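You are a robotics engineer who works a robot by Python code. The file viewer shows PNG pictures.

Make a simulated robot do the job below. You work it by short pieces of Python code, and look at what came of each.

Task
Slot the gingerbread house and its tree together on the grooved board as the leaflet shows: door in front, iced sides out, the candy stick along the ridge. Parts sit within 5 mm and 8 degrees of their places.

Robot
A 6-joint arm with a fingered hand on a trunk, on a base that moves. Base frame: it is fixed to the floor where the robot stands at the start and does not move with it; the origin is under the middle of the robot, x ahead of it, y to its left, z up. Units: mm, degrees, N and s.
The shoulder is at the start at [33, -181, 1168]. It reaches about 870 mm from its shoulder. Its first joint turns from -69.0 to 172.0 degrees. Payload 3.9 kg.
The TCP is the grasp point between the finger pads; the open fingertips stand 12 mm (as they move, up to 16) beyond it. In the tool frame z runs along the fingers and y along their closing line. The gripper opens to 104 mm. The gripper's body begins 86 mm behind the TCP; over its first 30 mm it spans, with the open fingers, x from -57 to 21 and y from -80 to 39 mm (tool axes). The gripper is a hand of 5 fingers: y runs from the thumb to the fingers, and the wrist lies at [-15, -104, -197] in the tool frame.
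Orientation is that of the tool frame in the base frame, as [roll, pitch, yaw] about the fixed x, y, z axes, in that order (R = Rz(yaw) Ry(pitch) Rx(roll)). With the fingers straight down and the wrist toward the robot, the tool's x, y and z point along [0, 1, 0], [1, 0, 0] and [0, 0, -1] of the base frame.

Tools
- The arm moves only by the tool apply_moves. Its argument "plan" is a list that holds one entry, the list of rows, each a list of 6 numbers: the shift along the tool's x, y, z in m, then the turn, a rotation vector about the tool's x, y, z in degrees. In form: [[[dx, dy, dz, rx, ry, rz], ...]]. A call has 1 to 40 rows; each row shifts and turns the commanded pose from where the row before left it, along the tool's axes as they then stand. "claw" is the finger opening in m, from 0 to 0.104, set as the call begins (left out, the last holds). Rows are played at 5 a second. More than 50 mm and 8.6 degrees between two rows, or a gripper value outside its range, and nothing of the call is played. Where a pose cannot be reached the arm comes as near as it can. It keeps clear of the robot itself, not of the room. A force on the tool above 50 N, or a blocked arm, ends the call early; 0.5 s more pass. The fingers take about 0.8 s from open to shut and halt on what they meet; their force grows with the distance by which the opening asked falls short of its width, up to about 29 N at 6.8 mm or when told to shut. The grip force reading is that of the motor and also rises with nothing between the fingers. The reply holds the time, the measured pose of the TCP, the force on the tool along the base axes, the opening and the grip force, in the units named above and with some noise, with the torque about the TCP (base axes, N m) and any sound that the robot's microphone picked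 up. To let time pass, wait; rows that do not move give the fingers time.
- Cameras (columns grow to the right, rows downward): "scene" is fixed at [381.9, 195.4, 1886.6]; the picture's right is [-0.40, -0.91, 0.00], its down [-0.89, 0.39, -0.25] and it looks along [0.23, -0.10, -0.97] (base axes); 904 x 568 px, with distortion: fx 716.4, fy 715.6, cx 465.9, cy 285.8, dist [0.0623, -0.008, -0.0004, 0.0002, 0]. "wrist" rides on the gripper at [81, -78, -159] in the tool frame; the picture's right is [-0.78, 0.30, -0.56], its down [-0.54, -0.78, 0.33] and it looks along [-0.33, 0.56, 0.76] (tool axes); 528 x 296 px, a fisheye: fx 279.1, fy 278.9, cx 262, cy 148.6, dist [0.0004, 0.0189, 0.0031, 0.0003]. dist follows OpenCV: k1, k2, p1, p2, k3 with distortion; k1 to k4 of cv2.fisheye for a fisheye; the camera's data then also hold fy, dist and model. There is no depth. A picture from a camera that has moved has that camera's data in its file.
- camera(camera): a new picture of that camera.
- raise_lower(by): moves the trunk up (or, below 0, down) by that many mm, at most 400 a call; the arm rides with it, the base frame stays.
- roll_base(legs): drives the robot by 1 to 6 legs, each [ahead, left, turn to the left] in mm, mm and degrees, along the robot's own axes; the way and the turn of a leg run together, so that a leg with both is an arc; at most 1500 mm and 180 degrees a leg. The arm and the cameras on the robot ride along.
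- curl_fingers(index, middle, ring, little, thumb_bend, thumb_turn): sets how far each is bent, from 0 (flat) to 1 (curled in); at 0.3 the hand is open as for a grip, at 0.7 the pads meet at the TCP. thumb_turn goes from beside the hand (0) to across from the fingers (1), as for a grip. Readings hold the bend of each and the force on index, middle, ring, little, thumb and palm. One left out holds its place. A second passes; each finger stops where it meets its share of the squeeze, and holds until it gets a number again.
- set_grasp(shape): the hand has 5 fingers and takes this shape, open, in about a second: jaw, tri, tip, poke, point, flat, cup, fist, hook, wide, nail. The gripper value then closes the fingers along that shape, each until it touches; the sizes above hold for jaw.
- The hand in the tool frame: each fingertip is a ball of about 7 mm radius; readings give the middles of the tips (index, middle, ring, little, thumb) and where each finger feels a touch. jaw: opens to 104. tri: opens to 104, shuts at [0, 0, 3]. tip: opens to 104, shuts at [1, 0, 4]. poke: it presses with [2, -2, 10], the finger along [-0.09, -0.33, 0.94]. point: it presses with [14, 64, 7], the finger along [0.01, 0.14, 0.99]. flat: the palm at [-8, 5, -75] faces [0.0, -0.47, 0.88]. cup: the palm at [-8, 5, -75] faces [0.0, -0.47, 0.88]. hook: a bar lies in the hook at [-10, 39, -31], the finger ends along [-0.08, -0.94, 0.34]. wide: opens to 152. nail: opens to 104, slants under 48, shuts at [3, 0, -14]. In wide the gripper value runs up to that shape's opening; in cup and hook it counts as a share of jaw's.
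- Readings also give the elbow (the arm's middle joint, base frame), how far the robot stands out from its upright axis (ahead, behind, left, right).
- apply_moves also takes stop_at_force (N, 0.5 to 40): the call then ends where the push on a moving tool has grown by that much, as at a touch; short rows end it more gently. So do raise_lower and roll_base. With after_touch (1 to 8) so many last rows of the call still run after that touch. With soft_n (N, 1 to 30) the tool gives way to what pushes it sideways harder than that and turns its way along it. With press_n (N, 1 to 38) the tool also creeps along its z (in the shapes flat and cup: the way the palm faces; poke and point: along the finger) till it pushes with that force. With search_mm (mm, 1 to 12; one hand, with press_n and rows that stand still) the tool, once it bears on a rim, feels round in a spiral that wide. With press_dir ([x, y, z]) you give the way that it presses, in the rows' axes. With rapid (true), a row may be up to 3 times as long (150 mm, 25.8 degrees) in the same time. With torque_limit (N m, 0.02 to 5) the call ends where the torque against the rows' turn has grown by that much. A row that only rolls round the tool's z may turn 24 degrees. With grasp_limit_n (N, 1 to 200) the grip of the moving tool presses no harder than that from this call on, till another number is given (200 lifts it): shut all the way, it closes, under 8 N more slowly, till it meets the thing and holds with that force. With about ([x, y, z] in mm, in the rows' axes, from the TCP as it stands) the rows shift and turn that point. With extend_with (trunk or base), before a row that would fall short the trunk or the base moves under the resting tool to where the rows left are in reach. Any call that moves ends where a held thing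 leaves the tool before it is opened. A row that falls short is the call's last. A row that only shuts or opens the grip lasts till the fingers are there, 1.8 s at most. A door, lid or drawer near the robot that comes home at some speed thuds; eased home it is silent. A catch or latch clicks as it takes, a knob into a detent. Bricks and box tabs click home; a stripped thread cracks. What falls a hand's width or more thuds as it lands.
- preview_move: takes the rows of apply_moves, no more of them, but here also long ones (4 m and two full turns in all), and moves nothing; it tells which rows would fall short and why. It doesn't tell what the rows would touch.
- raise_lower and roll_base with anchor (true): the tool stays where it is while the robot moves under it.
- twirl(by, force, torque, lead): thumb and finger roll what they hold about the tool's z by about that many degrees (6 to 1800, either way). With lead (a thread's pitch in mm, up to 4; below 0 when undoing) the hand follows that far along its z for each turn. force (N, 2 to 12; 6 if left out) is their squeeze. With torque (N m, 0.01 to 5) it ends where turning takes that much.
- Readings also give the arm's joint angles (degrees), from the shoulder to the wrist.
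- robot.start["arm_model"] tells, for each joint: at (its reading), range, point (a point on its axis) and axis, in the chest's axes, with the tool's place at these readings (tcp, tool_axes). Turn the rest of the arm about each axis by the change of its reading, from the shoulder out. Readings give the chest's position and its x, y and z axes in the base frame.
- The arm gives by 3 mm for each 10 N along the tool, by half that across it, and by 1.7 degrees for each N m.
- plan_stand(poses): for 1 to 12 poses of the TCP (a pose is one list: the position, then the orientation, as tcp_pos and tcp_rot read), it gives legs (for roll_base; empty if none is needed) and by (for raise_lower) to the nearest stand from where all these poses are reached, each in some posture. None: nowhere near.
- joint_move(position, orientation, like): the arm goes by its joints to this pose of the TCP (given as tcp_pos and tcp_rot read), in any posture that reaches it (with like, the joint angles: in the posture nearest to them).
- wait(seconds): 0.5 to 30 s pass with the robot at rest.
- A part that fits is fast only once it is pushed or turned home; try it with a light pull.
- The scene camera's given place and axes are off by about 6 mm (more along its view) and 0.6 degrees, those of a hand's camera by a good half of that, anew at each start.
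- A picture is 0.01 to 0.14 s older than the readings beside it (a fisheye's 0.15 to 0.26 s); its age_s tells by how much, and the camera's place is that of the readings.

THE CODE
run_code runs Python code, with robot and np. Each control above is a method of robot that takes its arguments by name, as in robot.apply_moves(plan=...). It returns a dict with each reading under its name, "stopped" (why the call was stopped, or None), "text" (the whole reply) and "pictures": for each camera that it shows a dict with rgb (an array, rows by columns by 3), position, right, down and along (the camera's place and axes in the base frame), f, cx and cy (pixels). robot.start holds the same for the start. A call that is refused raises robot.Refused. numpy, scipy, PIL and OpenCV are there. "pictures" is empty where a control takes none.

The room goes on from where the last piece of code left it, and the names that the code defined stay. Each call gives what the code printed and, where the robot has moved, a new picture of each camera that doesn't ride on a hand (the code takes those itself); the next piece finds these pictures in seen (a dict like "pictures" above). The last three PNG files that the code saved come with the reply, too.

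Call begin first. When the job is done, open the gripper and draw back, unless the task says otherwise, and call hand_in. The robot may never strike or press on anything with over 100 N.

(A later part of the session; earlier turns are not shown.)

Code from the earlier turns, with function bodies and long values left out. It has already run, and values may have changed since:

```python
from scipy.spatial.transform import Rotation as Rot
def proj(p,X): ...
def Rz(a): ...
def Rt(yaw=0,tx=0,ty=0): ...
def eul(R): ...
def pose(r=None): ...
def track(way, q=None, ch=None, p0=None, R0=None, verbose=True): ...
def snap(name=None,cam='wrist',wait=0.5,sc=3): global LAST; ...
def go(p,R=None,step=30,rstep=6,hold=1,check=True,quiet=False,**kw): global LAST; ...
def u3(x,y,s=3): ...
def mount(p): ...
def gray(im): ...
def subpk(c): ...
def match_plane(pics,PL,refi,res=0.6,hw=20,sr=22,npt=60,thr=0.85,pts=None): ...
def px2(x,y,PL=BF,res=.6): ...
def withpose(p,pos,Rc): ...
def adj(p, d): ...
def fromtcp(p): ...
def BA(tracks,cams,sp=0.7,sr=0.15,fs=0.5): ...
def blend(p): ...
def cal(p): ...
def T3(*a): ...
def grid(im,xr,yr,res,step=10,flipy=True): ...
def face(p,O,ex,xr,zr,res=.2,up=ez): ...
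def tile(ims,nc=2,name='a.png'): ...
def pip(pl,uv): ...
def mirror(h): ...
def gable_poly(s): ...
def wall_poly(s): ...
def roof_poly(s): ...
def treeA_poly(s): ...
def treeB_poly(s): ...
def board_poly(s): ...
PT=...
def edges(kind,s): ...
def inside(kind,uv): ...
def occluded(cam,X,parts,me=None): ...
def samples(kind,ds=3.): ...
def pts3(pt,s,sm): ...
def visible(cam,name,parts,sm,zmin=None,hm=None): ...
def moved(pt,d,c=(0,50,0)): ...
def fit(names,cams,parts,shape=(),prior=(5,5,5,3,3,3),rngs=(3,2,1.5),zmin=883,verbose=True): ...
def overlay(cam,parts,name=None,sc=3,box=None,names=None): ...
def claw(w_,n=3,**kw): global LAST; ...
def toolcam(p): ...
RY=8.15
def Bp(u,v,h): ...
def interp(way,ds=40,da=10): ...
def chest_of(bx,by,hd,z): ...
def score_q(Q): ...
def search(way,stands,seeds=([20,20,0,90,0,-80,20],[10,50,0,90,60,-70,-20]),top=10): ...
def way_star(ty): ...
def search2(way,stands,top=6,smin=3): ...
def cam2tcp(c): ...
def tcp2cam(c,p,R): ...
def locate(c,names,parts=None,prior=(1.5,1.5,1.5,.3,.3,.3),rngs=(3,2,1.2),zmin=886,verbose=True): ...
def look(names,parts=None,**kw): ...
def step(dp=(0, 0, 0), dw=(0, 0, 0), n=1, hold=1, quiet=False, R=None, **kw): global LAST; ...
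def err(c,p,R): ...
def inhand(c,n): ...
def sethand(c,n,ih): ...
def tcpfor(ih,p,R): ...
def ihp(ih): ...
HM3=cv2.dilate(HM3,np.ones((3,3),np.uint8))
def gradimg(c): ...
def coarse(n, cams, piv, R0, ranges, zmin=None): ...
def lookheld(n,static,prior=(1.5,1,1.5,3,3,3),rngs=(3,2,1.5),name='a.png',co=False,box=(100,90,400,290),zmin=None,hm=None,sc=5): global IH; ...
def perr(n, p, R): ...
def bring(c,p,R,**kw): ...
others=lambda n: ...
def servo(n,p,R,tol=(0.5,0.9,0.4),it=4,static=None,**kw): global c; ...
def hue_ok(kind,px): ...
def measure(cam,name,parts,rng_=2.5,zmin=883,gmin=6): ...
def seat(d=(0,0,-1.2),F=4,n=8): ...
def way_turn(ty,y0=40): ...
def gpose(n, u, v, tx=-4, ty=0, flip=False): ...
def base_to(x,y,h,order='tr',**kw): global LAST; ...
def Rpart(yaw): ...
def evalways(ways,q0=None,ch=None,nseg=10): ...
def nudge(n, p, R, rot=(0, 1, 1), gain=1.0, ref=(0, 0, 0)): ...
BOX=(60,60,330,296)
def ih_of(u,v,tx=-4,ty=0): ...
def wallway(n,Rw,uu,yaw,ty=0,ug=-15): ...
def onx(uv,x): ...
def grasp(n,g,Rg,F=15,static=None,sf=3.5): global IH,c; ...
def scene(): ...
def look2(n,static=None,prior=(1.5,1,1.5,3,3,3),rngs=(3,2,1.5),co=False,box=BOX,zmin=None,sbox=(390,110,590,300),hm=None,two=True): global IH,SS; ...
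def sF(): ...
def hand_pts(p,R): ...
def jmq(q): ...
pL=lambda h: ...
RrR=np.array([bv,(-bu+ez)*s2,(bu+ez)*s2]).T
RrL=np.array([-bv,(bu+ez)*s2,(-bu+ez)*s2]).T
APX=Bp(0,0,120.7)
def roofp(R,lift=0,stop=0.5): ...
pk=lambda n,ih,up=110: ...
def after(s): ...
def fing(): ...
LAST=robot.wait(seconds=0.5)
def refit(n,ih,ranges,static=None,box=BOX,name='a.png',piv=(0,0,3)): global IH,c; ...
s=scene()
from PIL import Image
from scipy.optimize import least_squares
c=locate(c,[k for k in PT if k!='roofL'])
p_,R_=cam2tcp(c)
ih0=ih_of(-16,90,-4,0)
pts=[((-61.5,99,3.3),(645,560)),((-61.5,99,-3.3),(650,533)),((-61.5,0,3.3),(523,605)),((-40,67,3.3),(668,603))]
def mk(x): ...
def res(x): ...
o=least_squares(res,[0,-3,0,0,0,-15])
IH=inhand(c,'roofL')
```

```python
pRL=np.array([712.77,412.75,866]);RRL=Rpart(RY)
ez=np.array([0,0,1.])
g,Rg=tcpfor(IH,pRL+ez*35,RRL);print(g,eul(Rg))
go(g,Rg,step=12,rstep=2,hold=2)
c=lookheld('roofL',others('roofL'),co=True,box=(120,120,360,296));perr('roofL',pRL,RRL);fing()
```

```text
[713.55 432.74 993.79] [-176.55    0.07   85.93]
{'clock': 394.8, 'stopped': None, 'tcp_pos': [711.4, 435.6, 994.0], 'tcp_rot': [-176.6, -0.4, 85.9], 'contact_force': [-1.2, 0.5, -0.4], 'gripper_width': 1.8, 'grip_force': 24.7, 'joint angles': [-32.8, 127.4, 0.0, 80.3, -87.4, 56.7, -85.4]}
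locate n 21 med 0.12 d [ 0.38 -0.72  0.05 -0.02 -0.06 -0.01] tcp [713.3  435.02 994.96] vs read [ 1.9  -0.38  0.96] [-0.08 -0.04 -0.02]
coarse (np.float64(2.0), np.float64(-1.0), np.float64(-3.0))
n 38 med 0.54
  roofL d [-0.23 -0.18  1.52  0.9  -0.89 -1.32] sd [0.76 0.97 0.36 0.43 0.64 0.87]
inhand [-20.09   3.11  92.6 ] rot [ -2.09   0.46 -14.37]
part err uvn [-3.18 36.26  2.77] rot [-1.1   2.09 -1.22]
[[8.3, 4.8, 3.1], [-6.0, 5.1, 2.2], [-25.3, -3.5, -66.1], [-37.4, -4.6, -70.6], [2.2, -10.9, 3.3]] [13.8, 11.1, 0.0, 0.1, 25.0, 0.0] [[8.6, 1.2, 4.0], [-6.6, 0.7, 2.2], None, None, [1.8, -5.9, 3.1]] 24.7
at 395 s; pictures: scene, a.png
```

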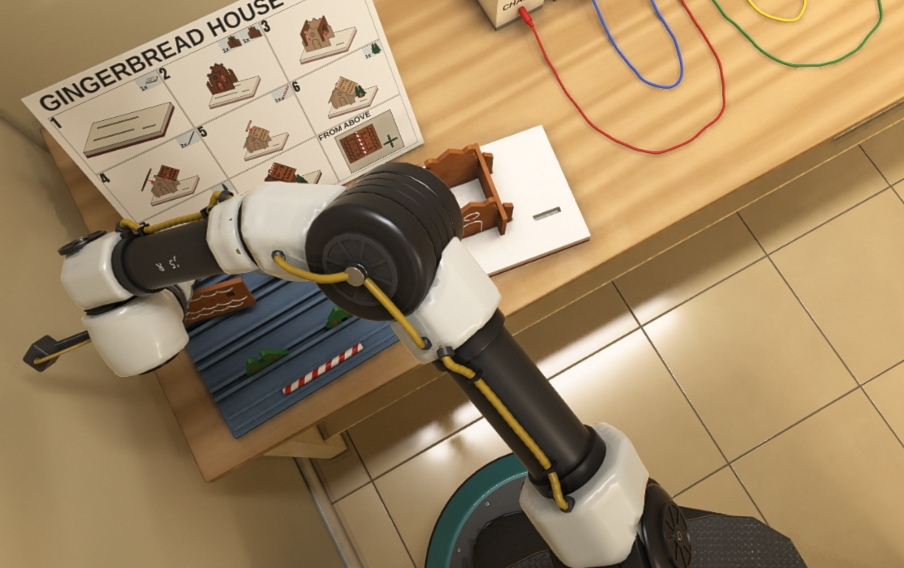

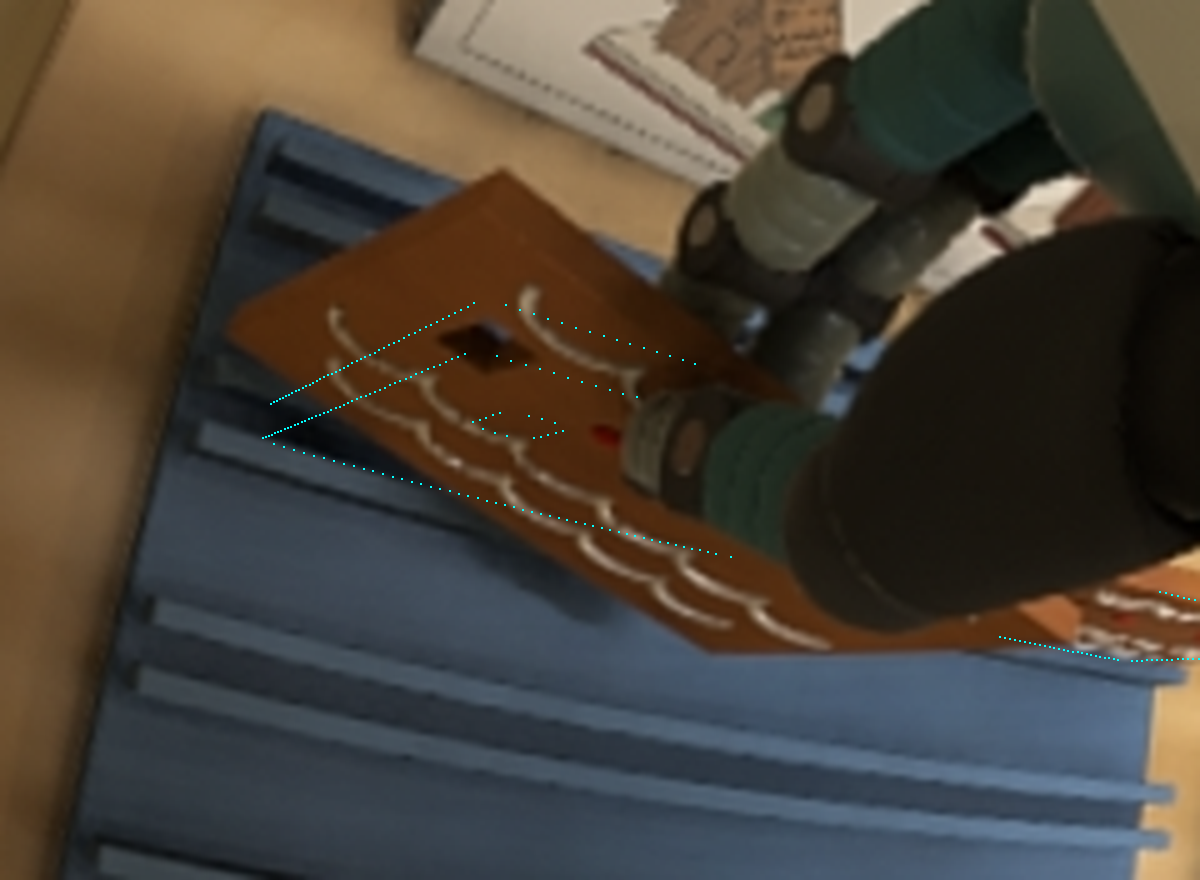

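```python
r=robot.apply_moves(plan=[[[0]*6]*3],grasp_limit_n=14);LAST=r;fing()
for i in range(4):
    LAST=robot.wait(seconds=1);fing()
refit('roofL',ih_of(-18,90,-4,0),[np.arange(-10,10.1,2),np.arange(-4,4.1,2),np.arange(-12,12.1,2)],box=(120,120,360,296))
perr('roofL',pRL,RRL)
```

```text
[[6.8, 3.1, 3.1], [-7.7, 7.3, 3.6], [-25.3, -3.5, -66.1], [-37.4, -4.6, -70.6], [0.5, -10.6, 2.8]] [7.9, 5.3, 0.0, 0.0, 13.1, 0.1] [[6.4, -0.5, 2.3], [-8.7, 1.9, 3.2], None, None, [0.4, -6.2, 2.8]] 13.8
[[6.8, 3.1, 3.1], [-7.7, 7.3, 3.6], [-25.3, -3.5, -66.1], [-37.4, -4.6, -70.6], [-0.9, -11.9, 3.3]] [7.7, 5.0, 0.0, 0.1, 12.7, 0.1] [[5.4, -0.3, 4.2], [-8.9, 1.5, 3.6], None, None, [1.3, -6.7, 2.8]] 13.7
[[7.2, 4.7, 4.0], [-7.6, 6.1, 2.5], [-25.3, -3.5, -66.1], [-37.4, -4.6, -70.6], [0.7, -11.7, 2.2]] [7.8, 4.5, 0.1, 0.0, 12.2, 0.0] [[7.3, 1.0, 4.0], [-7.8, 1.1, 3.9], None, None, [1.3, -6.3, 3.6]] 13.8
[[7.2, 4.7, 4.0], [-7.6, 6.1, 2.5], [-25.3, -3.5, -66.1], [-37.4, -4.6, -70.6], [0.7, -11.7, 2.2]] [7.9, 4.5, 0.0, 0.1, 12.2, 0.0] [[7.4, 1.1, 3.6], [-7.9, 0.9, 3.5], None, None, [0.9, -6.1, 3.9]] 14.0
[[7.2, 4.7, 4.0], [-7.6, 6.1, 2.5], [-25.3, -3.5, -66.1], [-37.4, -4.6, -70.6], [0.7, -11.7, 2.2]] [7.9, 4.5, 0.0, 0.1, 12.2, 0.0] [[7.0, 1.1, 4.0], [-8.4, 0.4, 3.0], None, None, [1.2, -6.4, 3.0]] 13.7
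locate n 21 med 0.12 d [ 0.43 -0.67  0.01 -0.02 -0.09  0.  ] tcp [713.31 434.95 995.04] vs read [ 1.91 -0.55  1.04] [-0.16 -0.04 -0.02]
coarse (np.float64(-8.0), np.float64(4.0), np.float64(0.0))
n 94 med 0.28
  roofL d [-1.97 -0.35  1.55  0.86  0.03 -1.26] sd [0.39 1.27 0.47 0.21 0.29 0.27]
inhand [-8.64  6.   93.42] rot [-4.86  5.26 -0.18]
part err uvn [-13.75  35.4   -2.45] rot [  2.1  -12.23  -5.33]
at 401 s; pictures: scene, a.png
```

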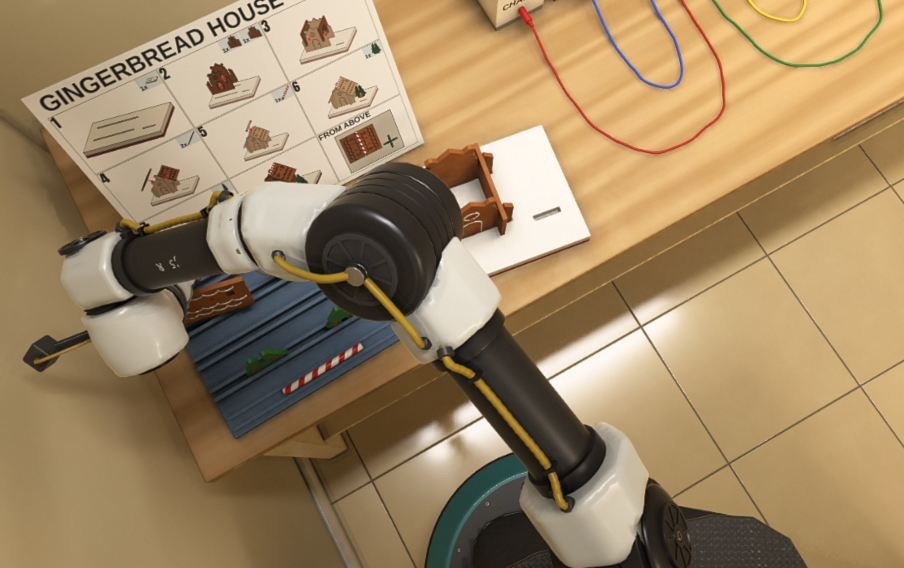

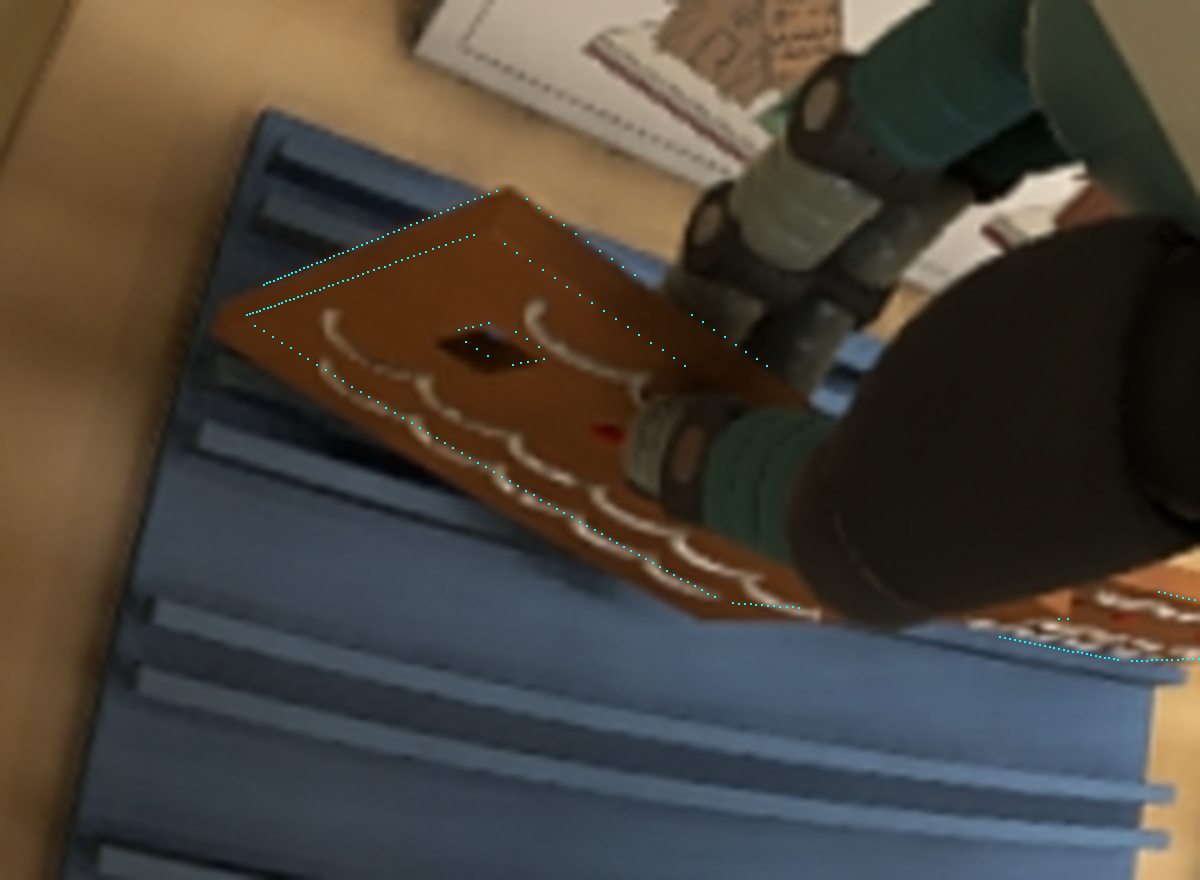

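```python
def manfit(n,pts,ih0,box,sc=5,guv=None,refine=True,name='a.png'):
    global IH
    p_,R_=cam2tcp(c)
    def mk(x):
        Rr=Rot.from_rotvec(np.radians(x[3:])).as_matrix();piv=np.array([0,0,3.])
        return piv+Rr@(ih0[0]-piv)+x[:3],Rr@ih0[1]
    def res(x):
        ih=mk(x);r=[]
        for X,uv in pts:
            W=p_+R_@(ih[0]+ih[1]@X);r+=list(np.ravel(proj(c,W[None]))-(np.array(box[:2])+(np.array(uv)+0.5)/sc-0.5))
        tips=np.array(LAST['fingertips'],float);mid=((tips[0]+tips[1])/2+tips[4])/2
        loc=ih[1].T@(mid-ih[0]);r+=[loc[2]/1.0]
        if guv is not None: r+=[(loc[0]-guv[0])/5,(loc[1]-guv[1])/3]
        return np.array(r)
    o=least_squares(res,np.zeros(6));print('res',o.fun)
    IH=mk(o.x);ihp(IH);sethand(c,n,IH)
    if refine:
        fit([n],[c],PT,prior=(1.5,1,1.5,2,2,2),zmin=None,rngs=(2,1.5,1.2));IH=inhand(c,n);ihp(IH)
    overlay(c,PT,name,sc,box)
B2=(120,120,360,296)
manfit('roofL',[((-61.5,99,3.3),(493,232)),((-61.5,99,-3.3),(508,187)),((-61.5,0,3.3),(213,335)),((61.5,0,3.3),(700,620)),((-40,67,3.3),(482,352))],ih_of(-16,90),B2,guv=(-16,90))
perr('roofL',pRL,RRL)
```

```text
res [-1.06 -0.13  0.08  0.05 -0.21 -0.05 -0.47  0.01  1.59  0.22  0.14 -0.07 -0.2 ]
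inhand [-4.73 -0.33 93.41] rot [-1.62  7.2  -0.68]
n 106 med 0.13
  roofL d [-0.68  0.17  0.08  0.02  0.04 -0.4 ] sd [0.31 0.74 0.29 0.15 0.15 0.21]
inhand [-3.74 -0.41 93.12] rot [-1.64  7.6  -0.72]
part err uvn [-19.89  36.1    2.75] rot [ -0.85 -11.75  -8.01]
at 401 s; pictures: a.png
```

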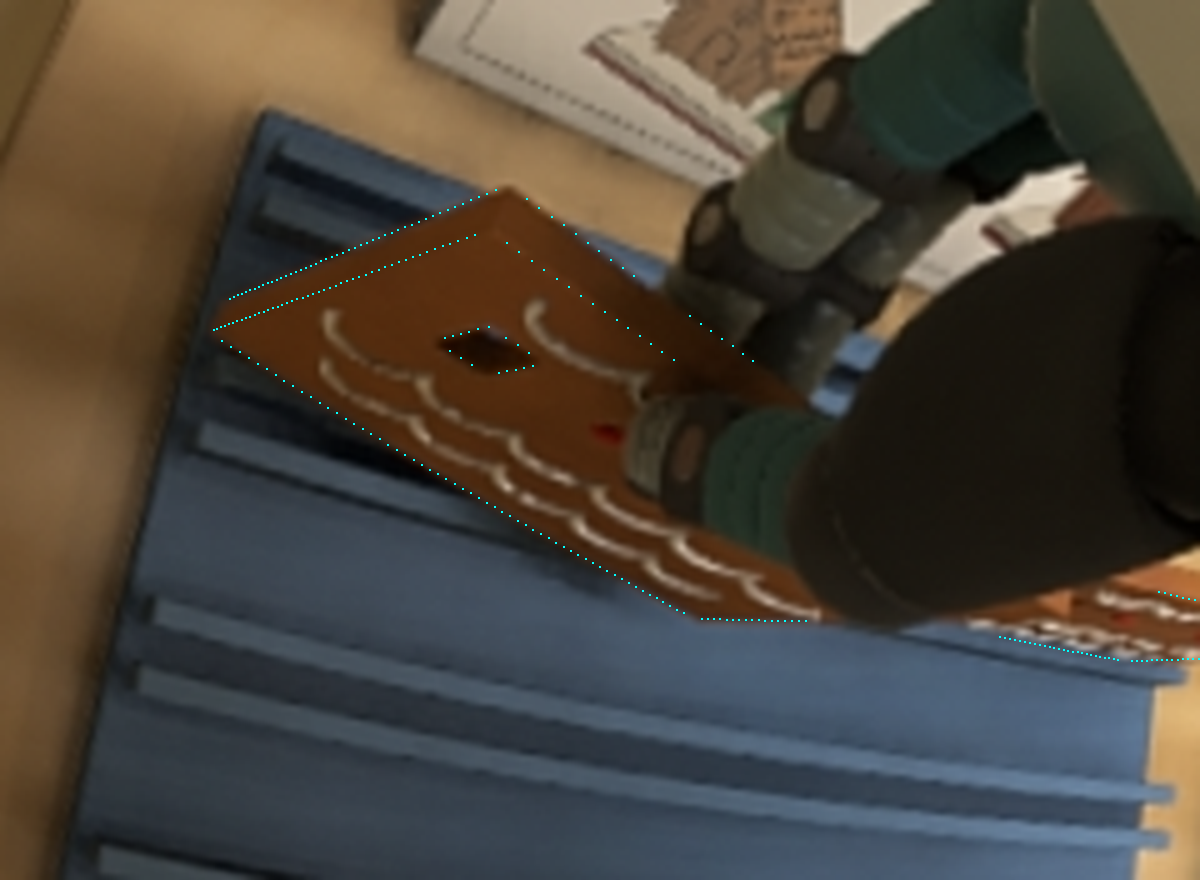

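```python
g,Rg=tcpfor(IH,pRL+ez*26,RRL);print(g,eul(Rg))
p_,R_=cam2tcp(c);pr,Rr=pose()
go(g+(pr-p_),Rg,step=6,rstep=2,hold=2)
c=lookheld('roofL',others('roofL'),box=B2);perr('roofL',pRL,RRL);fing()
LAST=robot.wait(seconds=4)
c=lookheld('roofL',others('roofL'),box=B2);perr('roofL',pRL,RRL);fing()
```

```text
[713.66 429.03 983.76] [-178.39    7.6    97.54]
{'clock': 403.4, 'stopped': None, 'tcp_pos': [714.2, 429.2, 982.1], 'tcp_rot': [-178.6, 7.7, 97.3], 'contact_force': [0.2, 0.6, -0.6], 'gripper_width': 1.8, 'grip_force': 13.9, 'joint angles': [-35.4, 129.1, 0.0, 80.7, -90.0, 55.0, -95.1]}
locate n 183 med 0.13 d [ 0.2   0.41 -0.33  0.03  0.08  0.03] tcp [714.13 429.04 983.05] vs read [-0.07 -0.26  1.05] [-0.02  0.05  0.05]
n 108 med 0.11
  roofL d [-0.45  0.19  0.26 -0.13 -0.01 -0.31] sd [0.31 0.74 0.28 0.14 0.14 0.22]
inhand [-3.05 -0.81 92.84] rot [-1.51  7.9  -0.72]
part err uvn [-0.5  25.5  -0.28] rot [ 0.02 -0.17 -0.2 ]
[[7.2, 4.7, 4.0], [-7.6, 6.1, 2.5], [-25.3, -3.5, -66.1], [-37.4, -4.6, -70.6], [0.7, -11.7, 2.2]] [7.8, 4.3, 0.0, 0.0, 12.2, 0.1] [[6.9, 0.8, 3.9], [-8.2, 1.0, 2.9], None, None, [1.7, -6.5, 3.2]] 13.7
locate n 188 med 0.13 d [ 0.21  0.45 -0.45  0.01  0.11  0.01] tcp [714.03 429.13 983.04] vs read [-0.17 -0.17  1.04] [0.08 0.01 0.06]
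n 107 med 0.1
  roofL d [-0.03  0.14  0.03  0.04 -0.01  0.03] sd [0.32 0.75 0.29 0.14 0.15 0.22]
inhand [-3.06 -0.81 92.71] rot [-1.55  7.87 -0.71]
part err uvn [-0.6  25.64 -0.11] rot [ 0.01 -0.18 -0.16]
[[7.2, 4.7, 4.0], [-7.6, 6.1, 2.5], [-25.3, -3.5, -66.1], [-37.4, -4.6, -70.6], [0.7, -11.7, 2.2]] [7.8, 4.3, 0.0, 0.0, 12.2, 0.0] [[6.9, 0.5, 3.5], [-8.6, 1.0, 2.9], None, None, [0.4, -5.6, 3.2]] 14.5
at 408 s; pictures: scene, a.png
```

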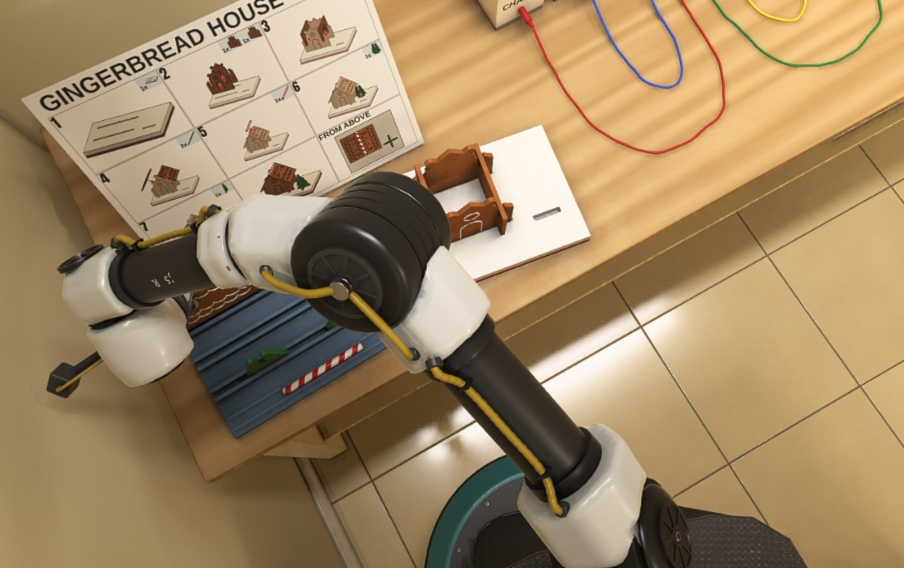

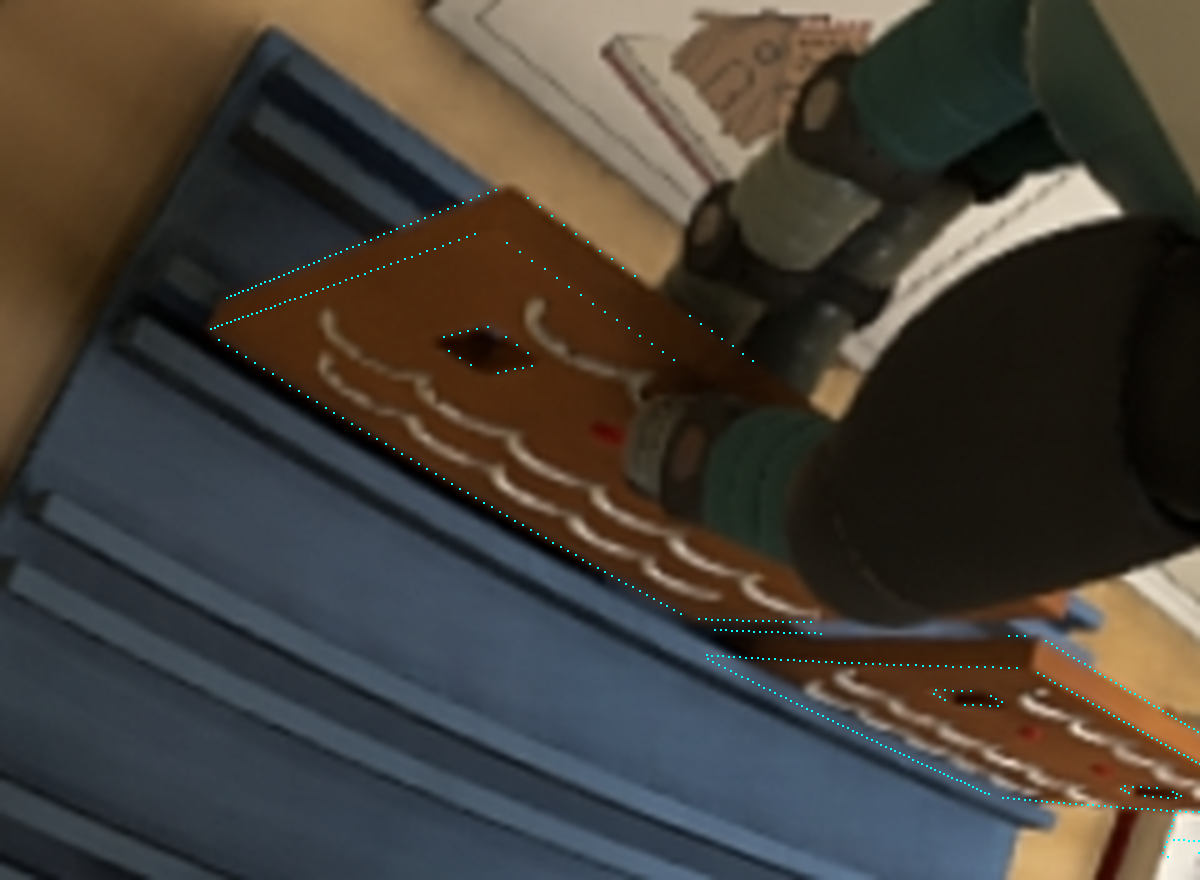

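```python
print(RrL,RrR,APX)
for l in (30,0):
    g,Rg=tcpfor(IH,roofp(RrL,l),RrL);print(g,eul(Rg))
```

```text
[[-1.   -0.03  0.03]
 [ 0.05 -0.71  0.71]
 [-0.    0.71  0.71]] [[ 1.    0.03 -0.03]
 [-0.05  0.71 -0.71]
 [ 0.    0.71  0.71]] [ 717.08   49.19 1003.96]
[ 734.01   75.32 1019.33] [-133.18    5.99    2.5 ]
[733.02  54.13 998.12] [-133.18    5.99    2.5 ]
at 408 s; pictures: none, as the robot has not moved
```

```python
pr,Rr=pose()
go(pr+[-8,-10,60],Rr,step=15,hold=0,quiet=True)
go([680,380,1115],Rt(-10,5,0),step=20,rstep=3,hold=1)
fing()
g0,Rg0=tcpfor(IH,roofp(RrL,0),RrL);g1,_=tcpfor(IH,roofp(RrL,30),RrL)
way=[(np.array([660,200,1115.]),Rt(-60,20)),(g1+ez*50,Rg0),(g1,Rg0),(g0,Rg0),(g0+RrL[:,1]*30,Rg0),(g0+RrL[:,1]*30+ez*100,Rg0)]
stands=[(x,y,h,z) for x in (30,60,90,120) for y in (0,50,100,150) for h in (40,55,70) for z in (1220,1270)]
res=search2(way,stands,top=14)
```

```text
{'clock': 411.9, 'stopped': None, 'tcp_pos': [682.0, 378.8, 1117.6], 'tcp_rot': [-174.9, 0.1, 80.2], 'contact_force': [-0.5, -0.5, -0.1], 'gripper_width': 1.8, 'grip_force': 14.0, 'joint angles': [-3.4, 119.1, 0.0, 90.2, -93.2, 83.7, -88.3]}
[[7.2, 4.7, 4.0], [-7.6, 6.1, 2.5], [-25.3, -3.5, -66.1], [-37.4, -4.6, -70.6], [0.7, -11.7, 2.2]] [7.9, 4.4, 0.0, 0.0, 12.2, 0.0] [[7.2, 0.8, 4.0], [-7.5, 1.3, 3.1], None, None, [1.2, -5.8, 3.0]] 14.0
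(30, 50, 55, 1270) 4.7 [-37. 142.  74. -49.  70. -69.] [ -9. 101.  59. -64.  89. -68.]
(30, 50, 55, 1220) 4.4 [-29. 143.  73. -50.  76. -71.] [ -2. 104.  58. -64.  95. -67.]
at 412 s; pictures: scene
```

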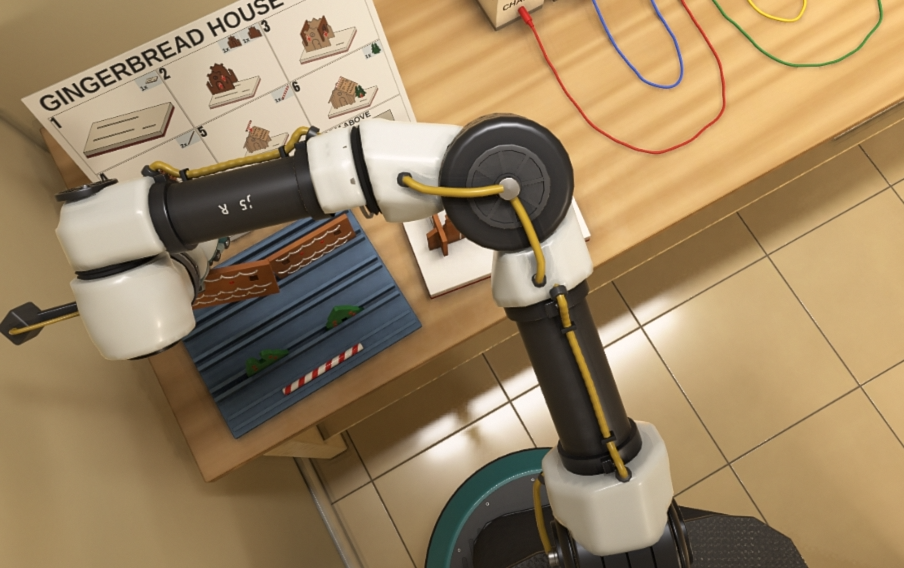

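```python
way=[(g1+ez*50,Rg0),(g1,Rg0),(g0,Rg0),(g0+RrL[:,1]*30,Rg0),(g0+RrL[:,1]*30+ez*70,Rg0)]
stands=[(x,y,h,z) for x in (0,30,60,90,120) for y in (-50,0,50,100,150) for h in (30,42,54,66,78) for z in (1220,1270)]
sdB=([-10,110,0,70,-70,80,-70],[-10,120,0,90,-60,60,-60])
res=search(way,stands,seeds=sdB,top=20)
print(res.get((90,100,78,1220)))
print(robot.start['arm_model'])
```

```text
(30, 0, 54, 1220) 27.8 [-31. 119.  60. -37.  75. -68.] [-20. 112.  60. -48.  82. -67.]
(90, 100, 42, 1220) 27.7 [-24. 119.  75. -43.  73. -68.] [-14. 112.  73. -52.  81. -68.]
(120, -50, 54, 1270) 27.4 [-29. 119.  83. -45.  61. -51.] [-15. 107.  84. -59.  72. -47.]
(60, 150, 42, 1220) 26.4 [-25. 116.  65. -43.  78. -76.] [-17. 111.  62. -51.  85. -78.]
(90, -50, 54, 1220) 25.9 [-25. 121.  76. -41.  69. -55.] [-13. 113.  77. -53.  78. -53.]
(60, 0, 54, 1270) 24.7 [-32. 115.  69. -42.  67. -63.] [-18. 106.  70. -56.  77. -61.]
(30, 150, 42, 1220) 23.9 [-35. 121.  55. -33.  78. -84.] [-29. 117.  52. -39.  84. -86.]
(90, -50, 54, 1270) 23.8 [-35. 122.  76. -38.  61. -58.] [-23. 112.  77. -50.  70. -55.]
(90, 100, 42, 1270) 23.7 [-34. 120.  74. -40.  65. -71.] [-24. 112.  73. -50.  74. -70.]
(120, 100, 42, 1270) 23.7 [-27. 115.  82. -48.  66. -63.] [-13. 105.  81. -61.  78. -62.]
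(60, 100, 42, 1220) 23.6 [-32. 123.  66. -35.  73. -75.] [-24. 118.  65. -43.  79. -75.]
(60, -50, 54, 1220) 23.2 [-31. 124.  68. -34.  70. -62.] [-21. 117.  69. -45.  76. -60.]
(0, 50, 54, 1220) 23.1 [-33. 116.  50. -37.  80. -76.] [-23. 111.  49. -47.  86. -77.]
(120, -50, 54, 1220) 23.1 [-19. 118.  83. -47.  69. -49.] [ -5. 108.  84. -60.  80. -45.]
(120, 50, 42, 1220) 22.2 [-25. 125.  83. -40.  67. -62.] [-15. 117.  82. -49.  75. -60.]
(120, 50, 42, 1270) 21.4 [-34. 125.  82. -37.  59. -64.] [-25. 117.  82. -47.  68. -62.]
(60, 0, 54, 1220) 21.2 [-22. 115.  69. -46.  75. -61.] [ -8. 106.  69. -59.  85. -59.]
(60, 150, 42, 1270) 21.0 [-36. 117.  65. -39.  70. -79.] [-27. 110.  63. -48.  78. -80.]
(30, -50, 54, 1220) 20.5 [-39. 127.  58. -27.  72. -69.] [-30. 121.  60. -37.  77. -68.]
(0, 0, 54, 1220) 20.3 [-40. 122.  49. -28.  78. -76.] [-32. 117.  50. -37.  82. -76.]
-99.0
{'at': [46.92, 53.97, 0.0, 129.98, -116.16, 116.16, -144.71], 'range': [[-66.0, 170.0], [-23.0, 147.0], [0.0, 0.0], [2.0, 144.0], [-164.0, 164.0], [-115.0, 115.0], [-172.0, 172.0]], 'point': [[38.6, -107.8, 1.3], [38.6, -177.5, 1.6], [81.3, -257.9, -38.0], [201.2, -445.5, -108.5], [248.1, -413.4, -24.5], [272.5, -255.5, 119.6], [309.4, -255.7, 78.9]], 'axis': [[-0.0003, -1.0, 0.0032], [-0.6822, -0.0022, -0.7311], [0.0, 0.0, 0.0], [-0.5914, -0.5863, 0.5536], [0.2466, 0.5222, 0.8164], [-0.4284, 0.8144, -0.3915], [0.6715, -0.003, -0.741]], 'slides': [False, False, False, False, False, False, False], 'tcp': [394.3, -241.3, -67.4], 'tool_axes': [[-0.0004, 1.0, -0.0044], [0.9959, 0.0008, 0.0904], [0.0904, -0.0043, -0.9959]]}
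at 412 s; pictures: none, as the robot has not moved
```

```python
go([670,370,1150],Rt(-14,5,0),step=20,rstep=3,hold=1)
pr,Rr=pose();b=np.array(LAST['robot x, y, heading']);Rb=Rz(42-b[2])
pn=Rb@(pr-[b[0],b[1],0])+[88,100,0];print(pn)
ch=chest_of(88,100,42,LAST['chest position'][2])
track([(g1+ez*90,Rg0),(g1+ez*50,Rg0),(g1,Rg0),(g0,Rg0)],ch=ch,p0=pn,R0=Rb@Rr)
```

```text
{'clock': 412.9, 'stopped': None, 'tcp_pos': [670.8, 370.1, 1148.0], 'tcp_rot': [-174.8, 0.1, 76.2], 'contact_force': [-0.1, 0.5, -0.2], 'gripper_width': 1.8, 'grip_force': 14.0, 'joint angles': [-0.6, 122.1, 0.0, 90.7, -90.0, 88.3, -85.9]}
[ 717.22  -32.72 1148.  ]
[ 734.01   75.32 1109.33] margin 23 err 0.0 [-21. 121.  72. -41.  77. -68.]
[ 734.01   75.32 1069.33] margin 27 err 0.0 [-25. 120.  74. -42.  72. -68.]
[ 734.01   75.32 1019.33] margin 28 err 0.0 [-30. 118.  75. -42.  66. -70.]
[733.02  54.13 998.12] margin 31 err 0.0 [-30. 114.  75. -45.  66. -71.]
at 413 s; pictures: scene
```

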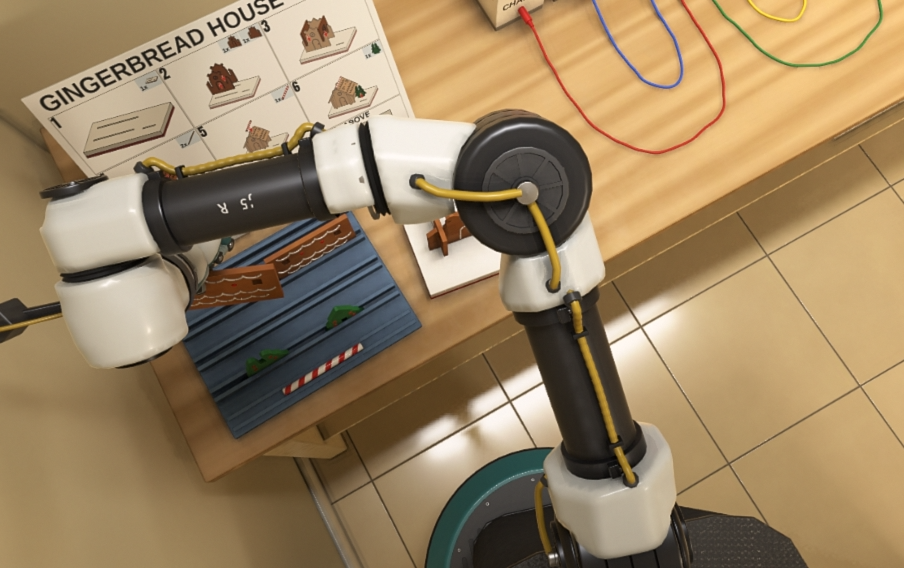

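```python
base_to(88,100,42)
fing()
go(g1+ez*90,Rg0,step=12,rstep=3,hold=3)
fing()
c=cal(snap('w.png'));c['hm']=HM3;sethand(c,'roofL',IH);overlay(c,PT,'a.png',3,(0,0,528,296))
```

```text
{'stopped': None, 'tcp_pos': [712.4, -34.4, 1147.9], 'tcp_rot': [-174.8, -0.1, 40.2], 'robot x, y, heading': [85.6, 99.0, 42.1], 'chest position': [73.7, 86.8, 1220.3], 'joint angles': [-0.5, 122.1, 0.0, 90.8, -89.9, 88.3, -86.0], 'contact_force': [-0.7, 0.1, -0.8]}
[[7.2, 4.7, 4.0], [-7.6, 6.1, 2.5], [-25.3, -3.5, -66.1], [-37.4, -4.6, -70.6], [0.7, -11.7, 2.2]] [7.6, 4.3, 0.0, 0.0, 11.9, 0.1] [[7.6, 1.2, 4.1], [-7.8, 1.2, 2.2], None, None, [1.0, -6.2, 2.7]] 14.1
{'clock': 420.7, 'stopped': None, 'tcp_pos': [734.9, 75.4, 1109.7], 'tcp_rot': [-133.1, 6.2, 2.8], 'contact_force': [-0.4, -0.1, 0.1], 'gripper_width': 1.8, 'grip_force': 14.2, 'joint angles': [-22.4, 122.4, 0.0, 70.6, -40.4, 78.2, -69.5]}
[[7.2, 4.7, 4.0], [-7.6, 6.1, 2.5], [-25.3, -3.5, -66.1], [-37.4, -4.6, -70.6], [0.7, -11.7, 2.2]] [7.9, 4.4, 0.0, 0.1, 11.9, 0.0] [[7.4, 1.1, 4.5], [-7.4, 1.2, 3.4], None, None, [1.1, -6.1, 3.6]] 14.2
at 421 s; pictures: scene, w.png, a.png
```

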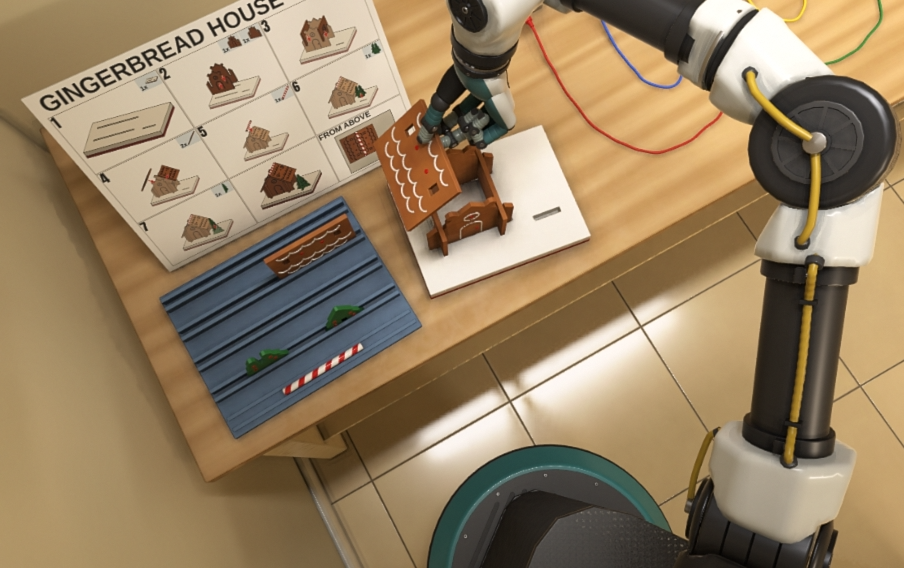

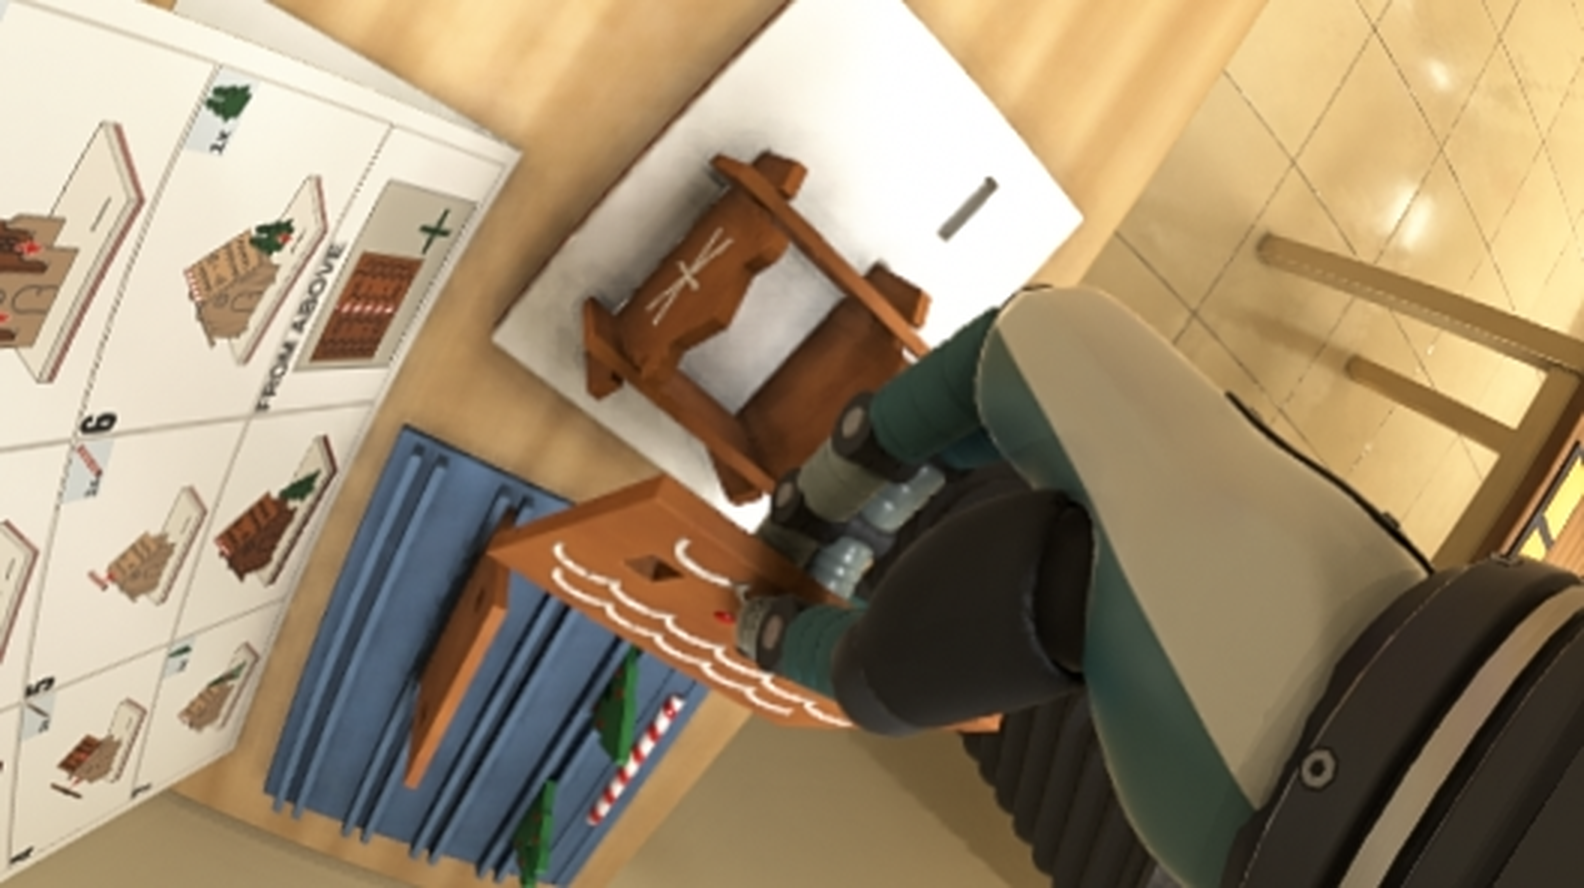

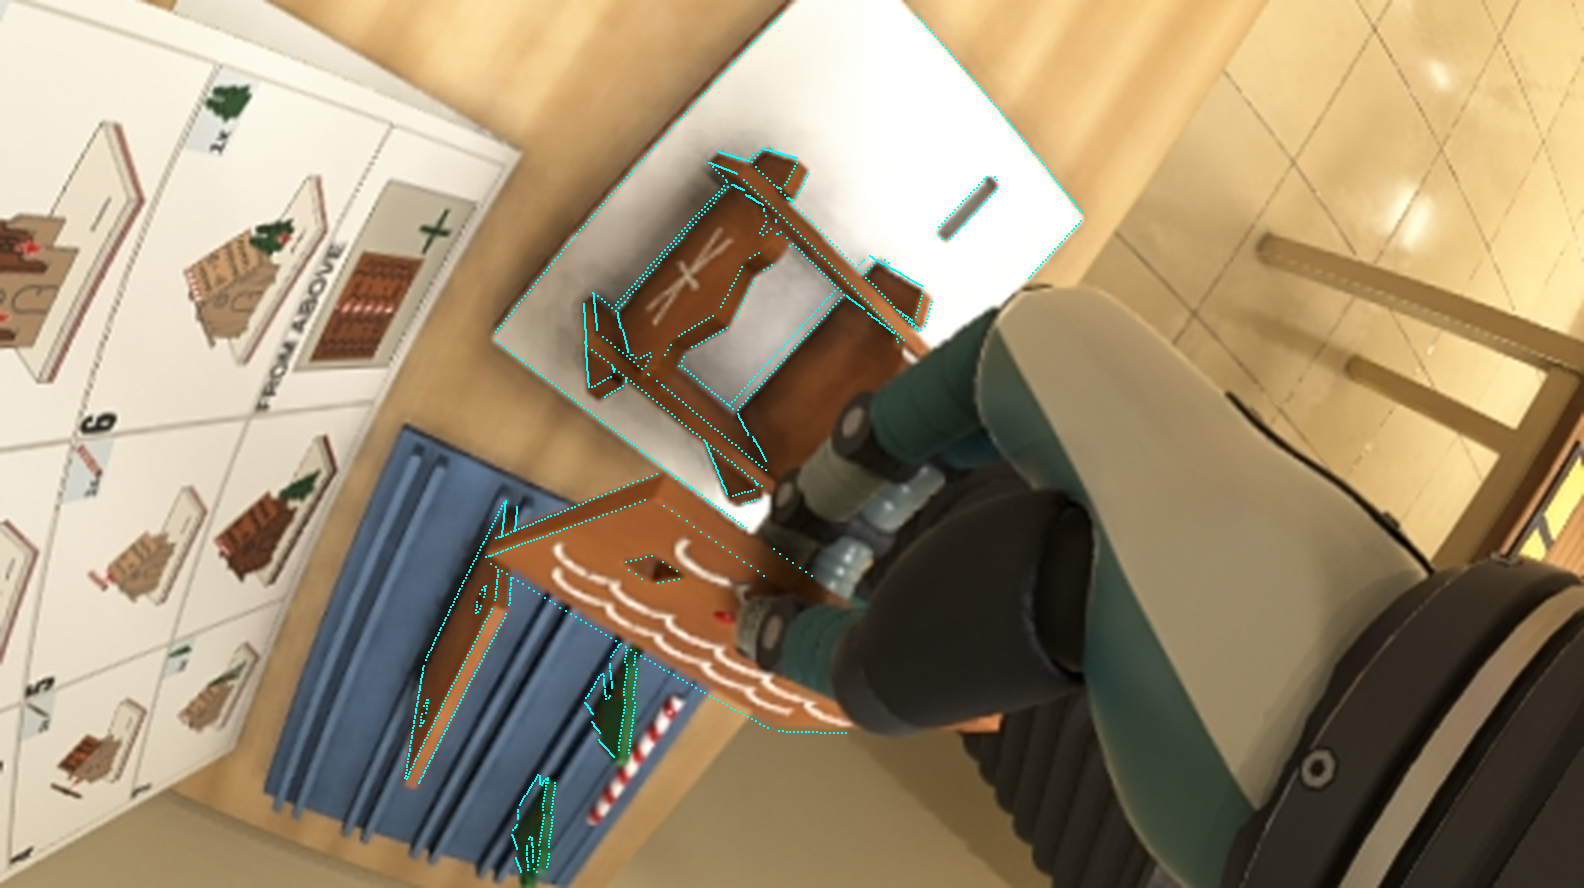

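```python
look2('roofL',box=(120,60,360,296),sbox=(360,80,560,280))
perr('roofL',roofp(RrL,0),RrL)
g1,Rg0=tcpfor(IH,roofp(RrL,30),RrL)
p_,R_=cam2tcp(c);pr,Rr=pose()
go(g1+(pr-p_)+ez*15,Rg0,step=12,rstep=3,hold=3)
look2('roofL',box=(120,60,360,296),sbox=(360,100,560,300))
perr('roofL',roofp(RrL,0),RrL);fing()
```

```text
locate n 770 med 0.15 d [ 1.99 -0.38  0.71 -0.07  0.18  0.03] tcp [ 733.86   74.49 1109.25] vs read [-1.04 -0.91 -0.35] [-0.02 -0.18  0.01]
n 317 med 0.24
  roofL d [-0.93  0.68 -0.46  1.74  0.08 -0.76] sd [0.08 0.16 0.1  0.09 0.1  0.12]
inhand [-1.56  1.12 91.73] rot [-3.29  8.64 -0.68]
part err uvn [-1.21 64.92 91.06] rot [ 1.69  0.2  -0.59]
{'clock': 424.0, 'stopped': None, 'tcp_pos': [733.1, 75.5, 1033.3], 'tcp_rot': [-131.6, 6.3, 3.0], 'contact_force': [-0.7, 0.3, -0.6], 'gripper_width': 1.8, 'grip_force': 13.7, 'joint angles': [-28.9, 118.0, 0.0, 74.1, -41.2, 68.3, -70.9]}
locate n 675 med 0.15 d [ 0.64 -0.5   0.63 -0.08  0.12  0.05] tcp [ 732.59   74.61 1032.23] vs read [-0.61 -0.89 -1.17] [-0.05 -0.13 -0.01]
n 312 med 0.3
  roofL d [ 0.39 -0.12 -0.38  0.04  0.14  0.33] sd [0.1  0.2  0.11 0.1  0.11 0.14]
inhand [-2.21  1.56 91.92] rot [-3.34  8.3  -0.81]
part err uvn [ 1.09 10.43 38.54] rot [ 0.28  0.29 -0.03]
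[[7.2, 4.7, 4.0], [-7.6, 6.1, 2.5], [-25.3, -3.5, -66.1], [-37.4, -4.6, -70.6], [0.7, -11.7, 2.2]] [7.8, 4.4, 0.0, 0.0, 11.8, 0.1] [[7.2, 0.7, 3.5], [-8.0, 1.3, 3.1], None, None, [2.6, -5.9, 2.9]] 13.6
at 425 s; pictures: scene, a.png, b.png
```

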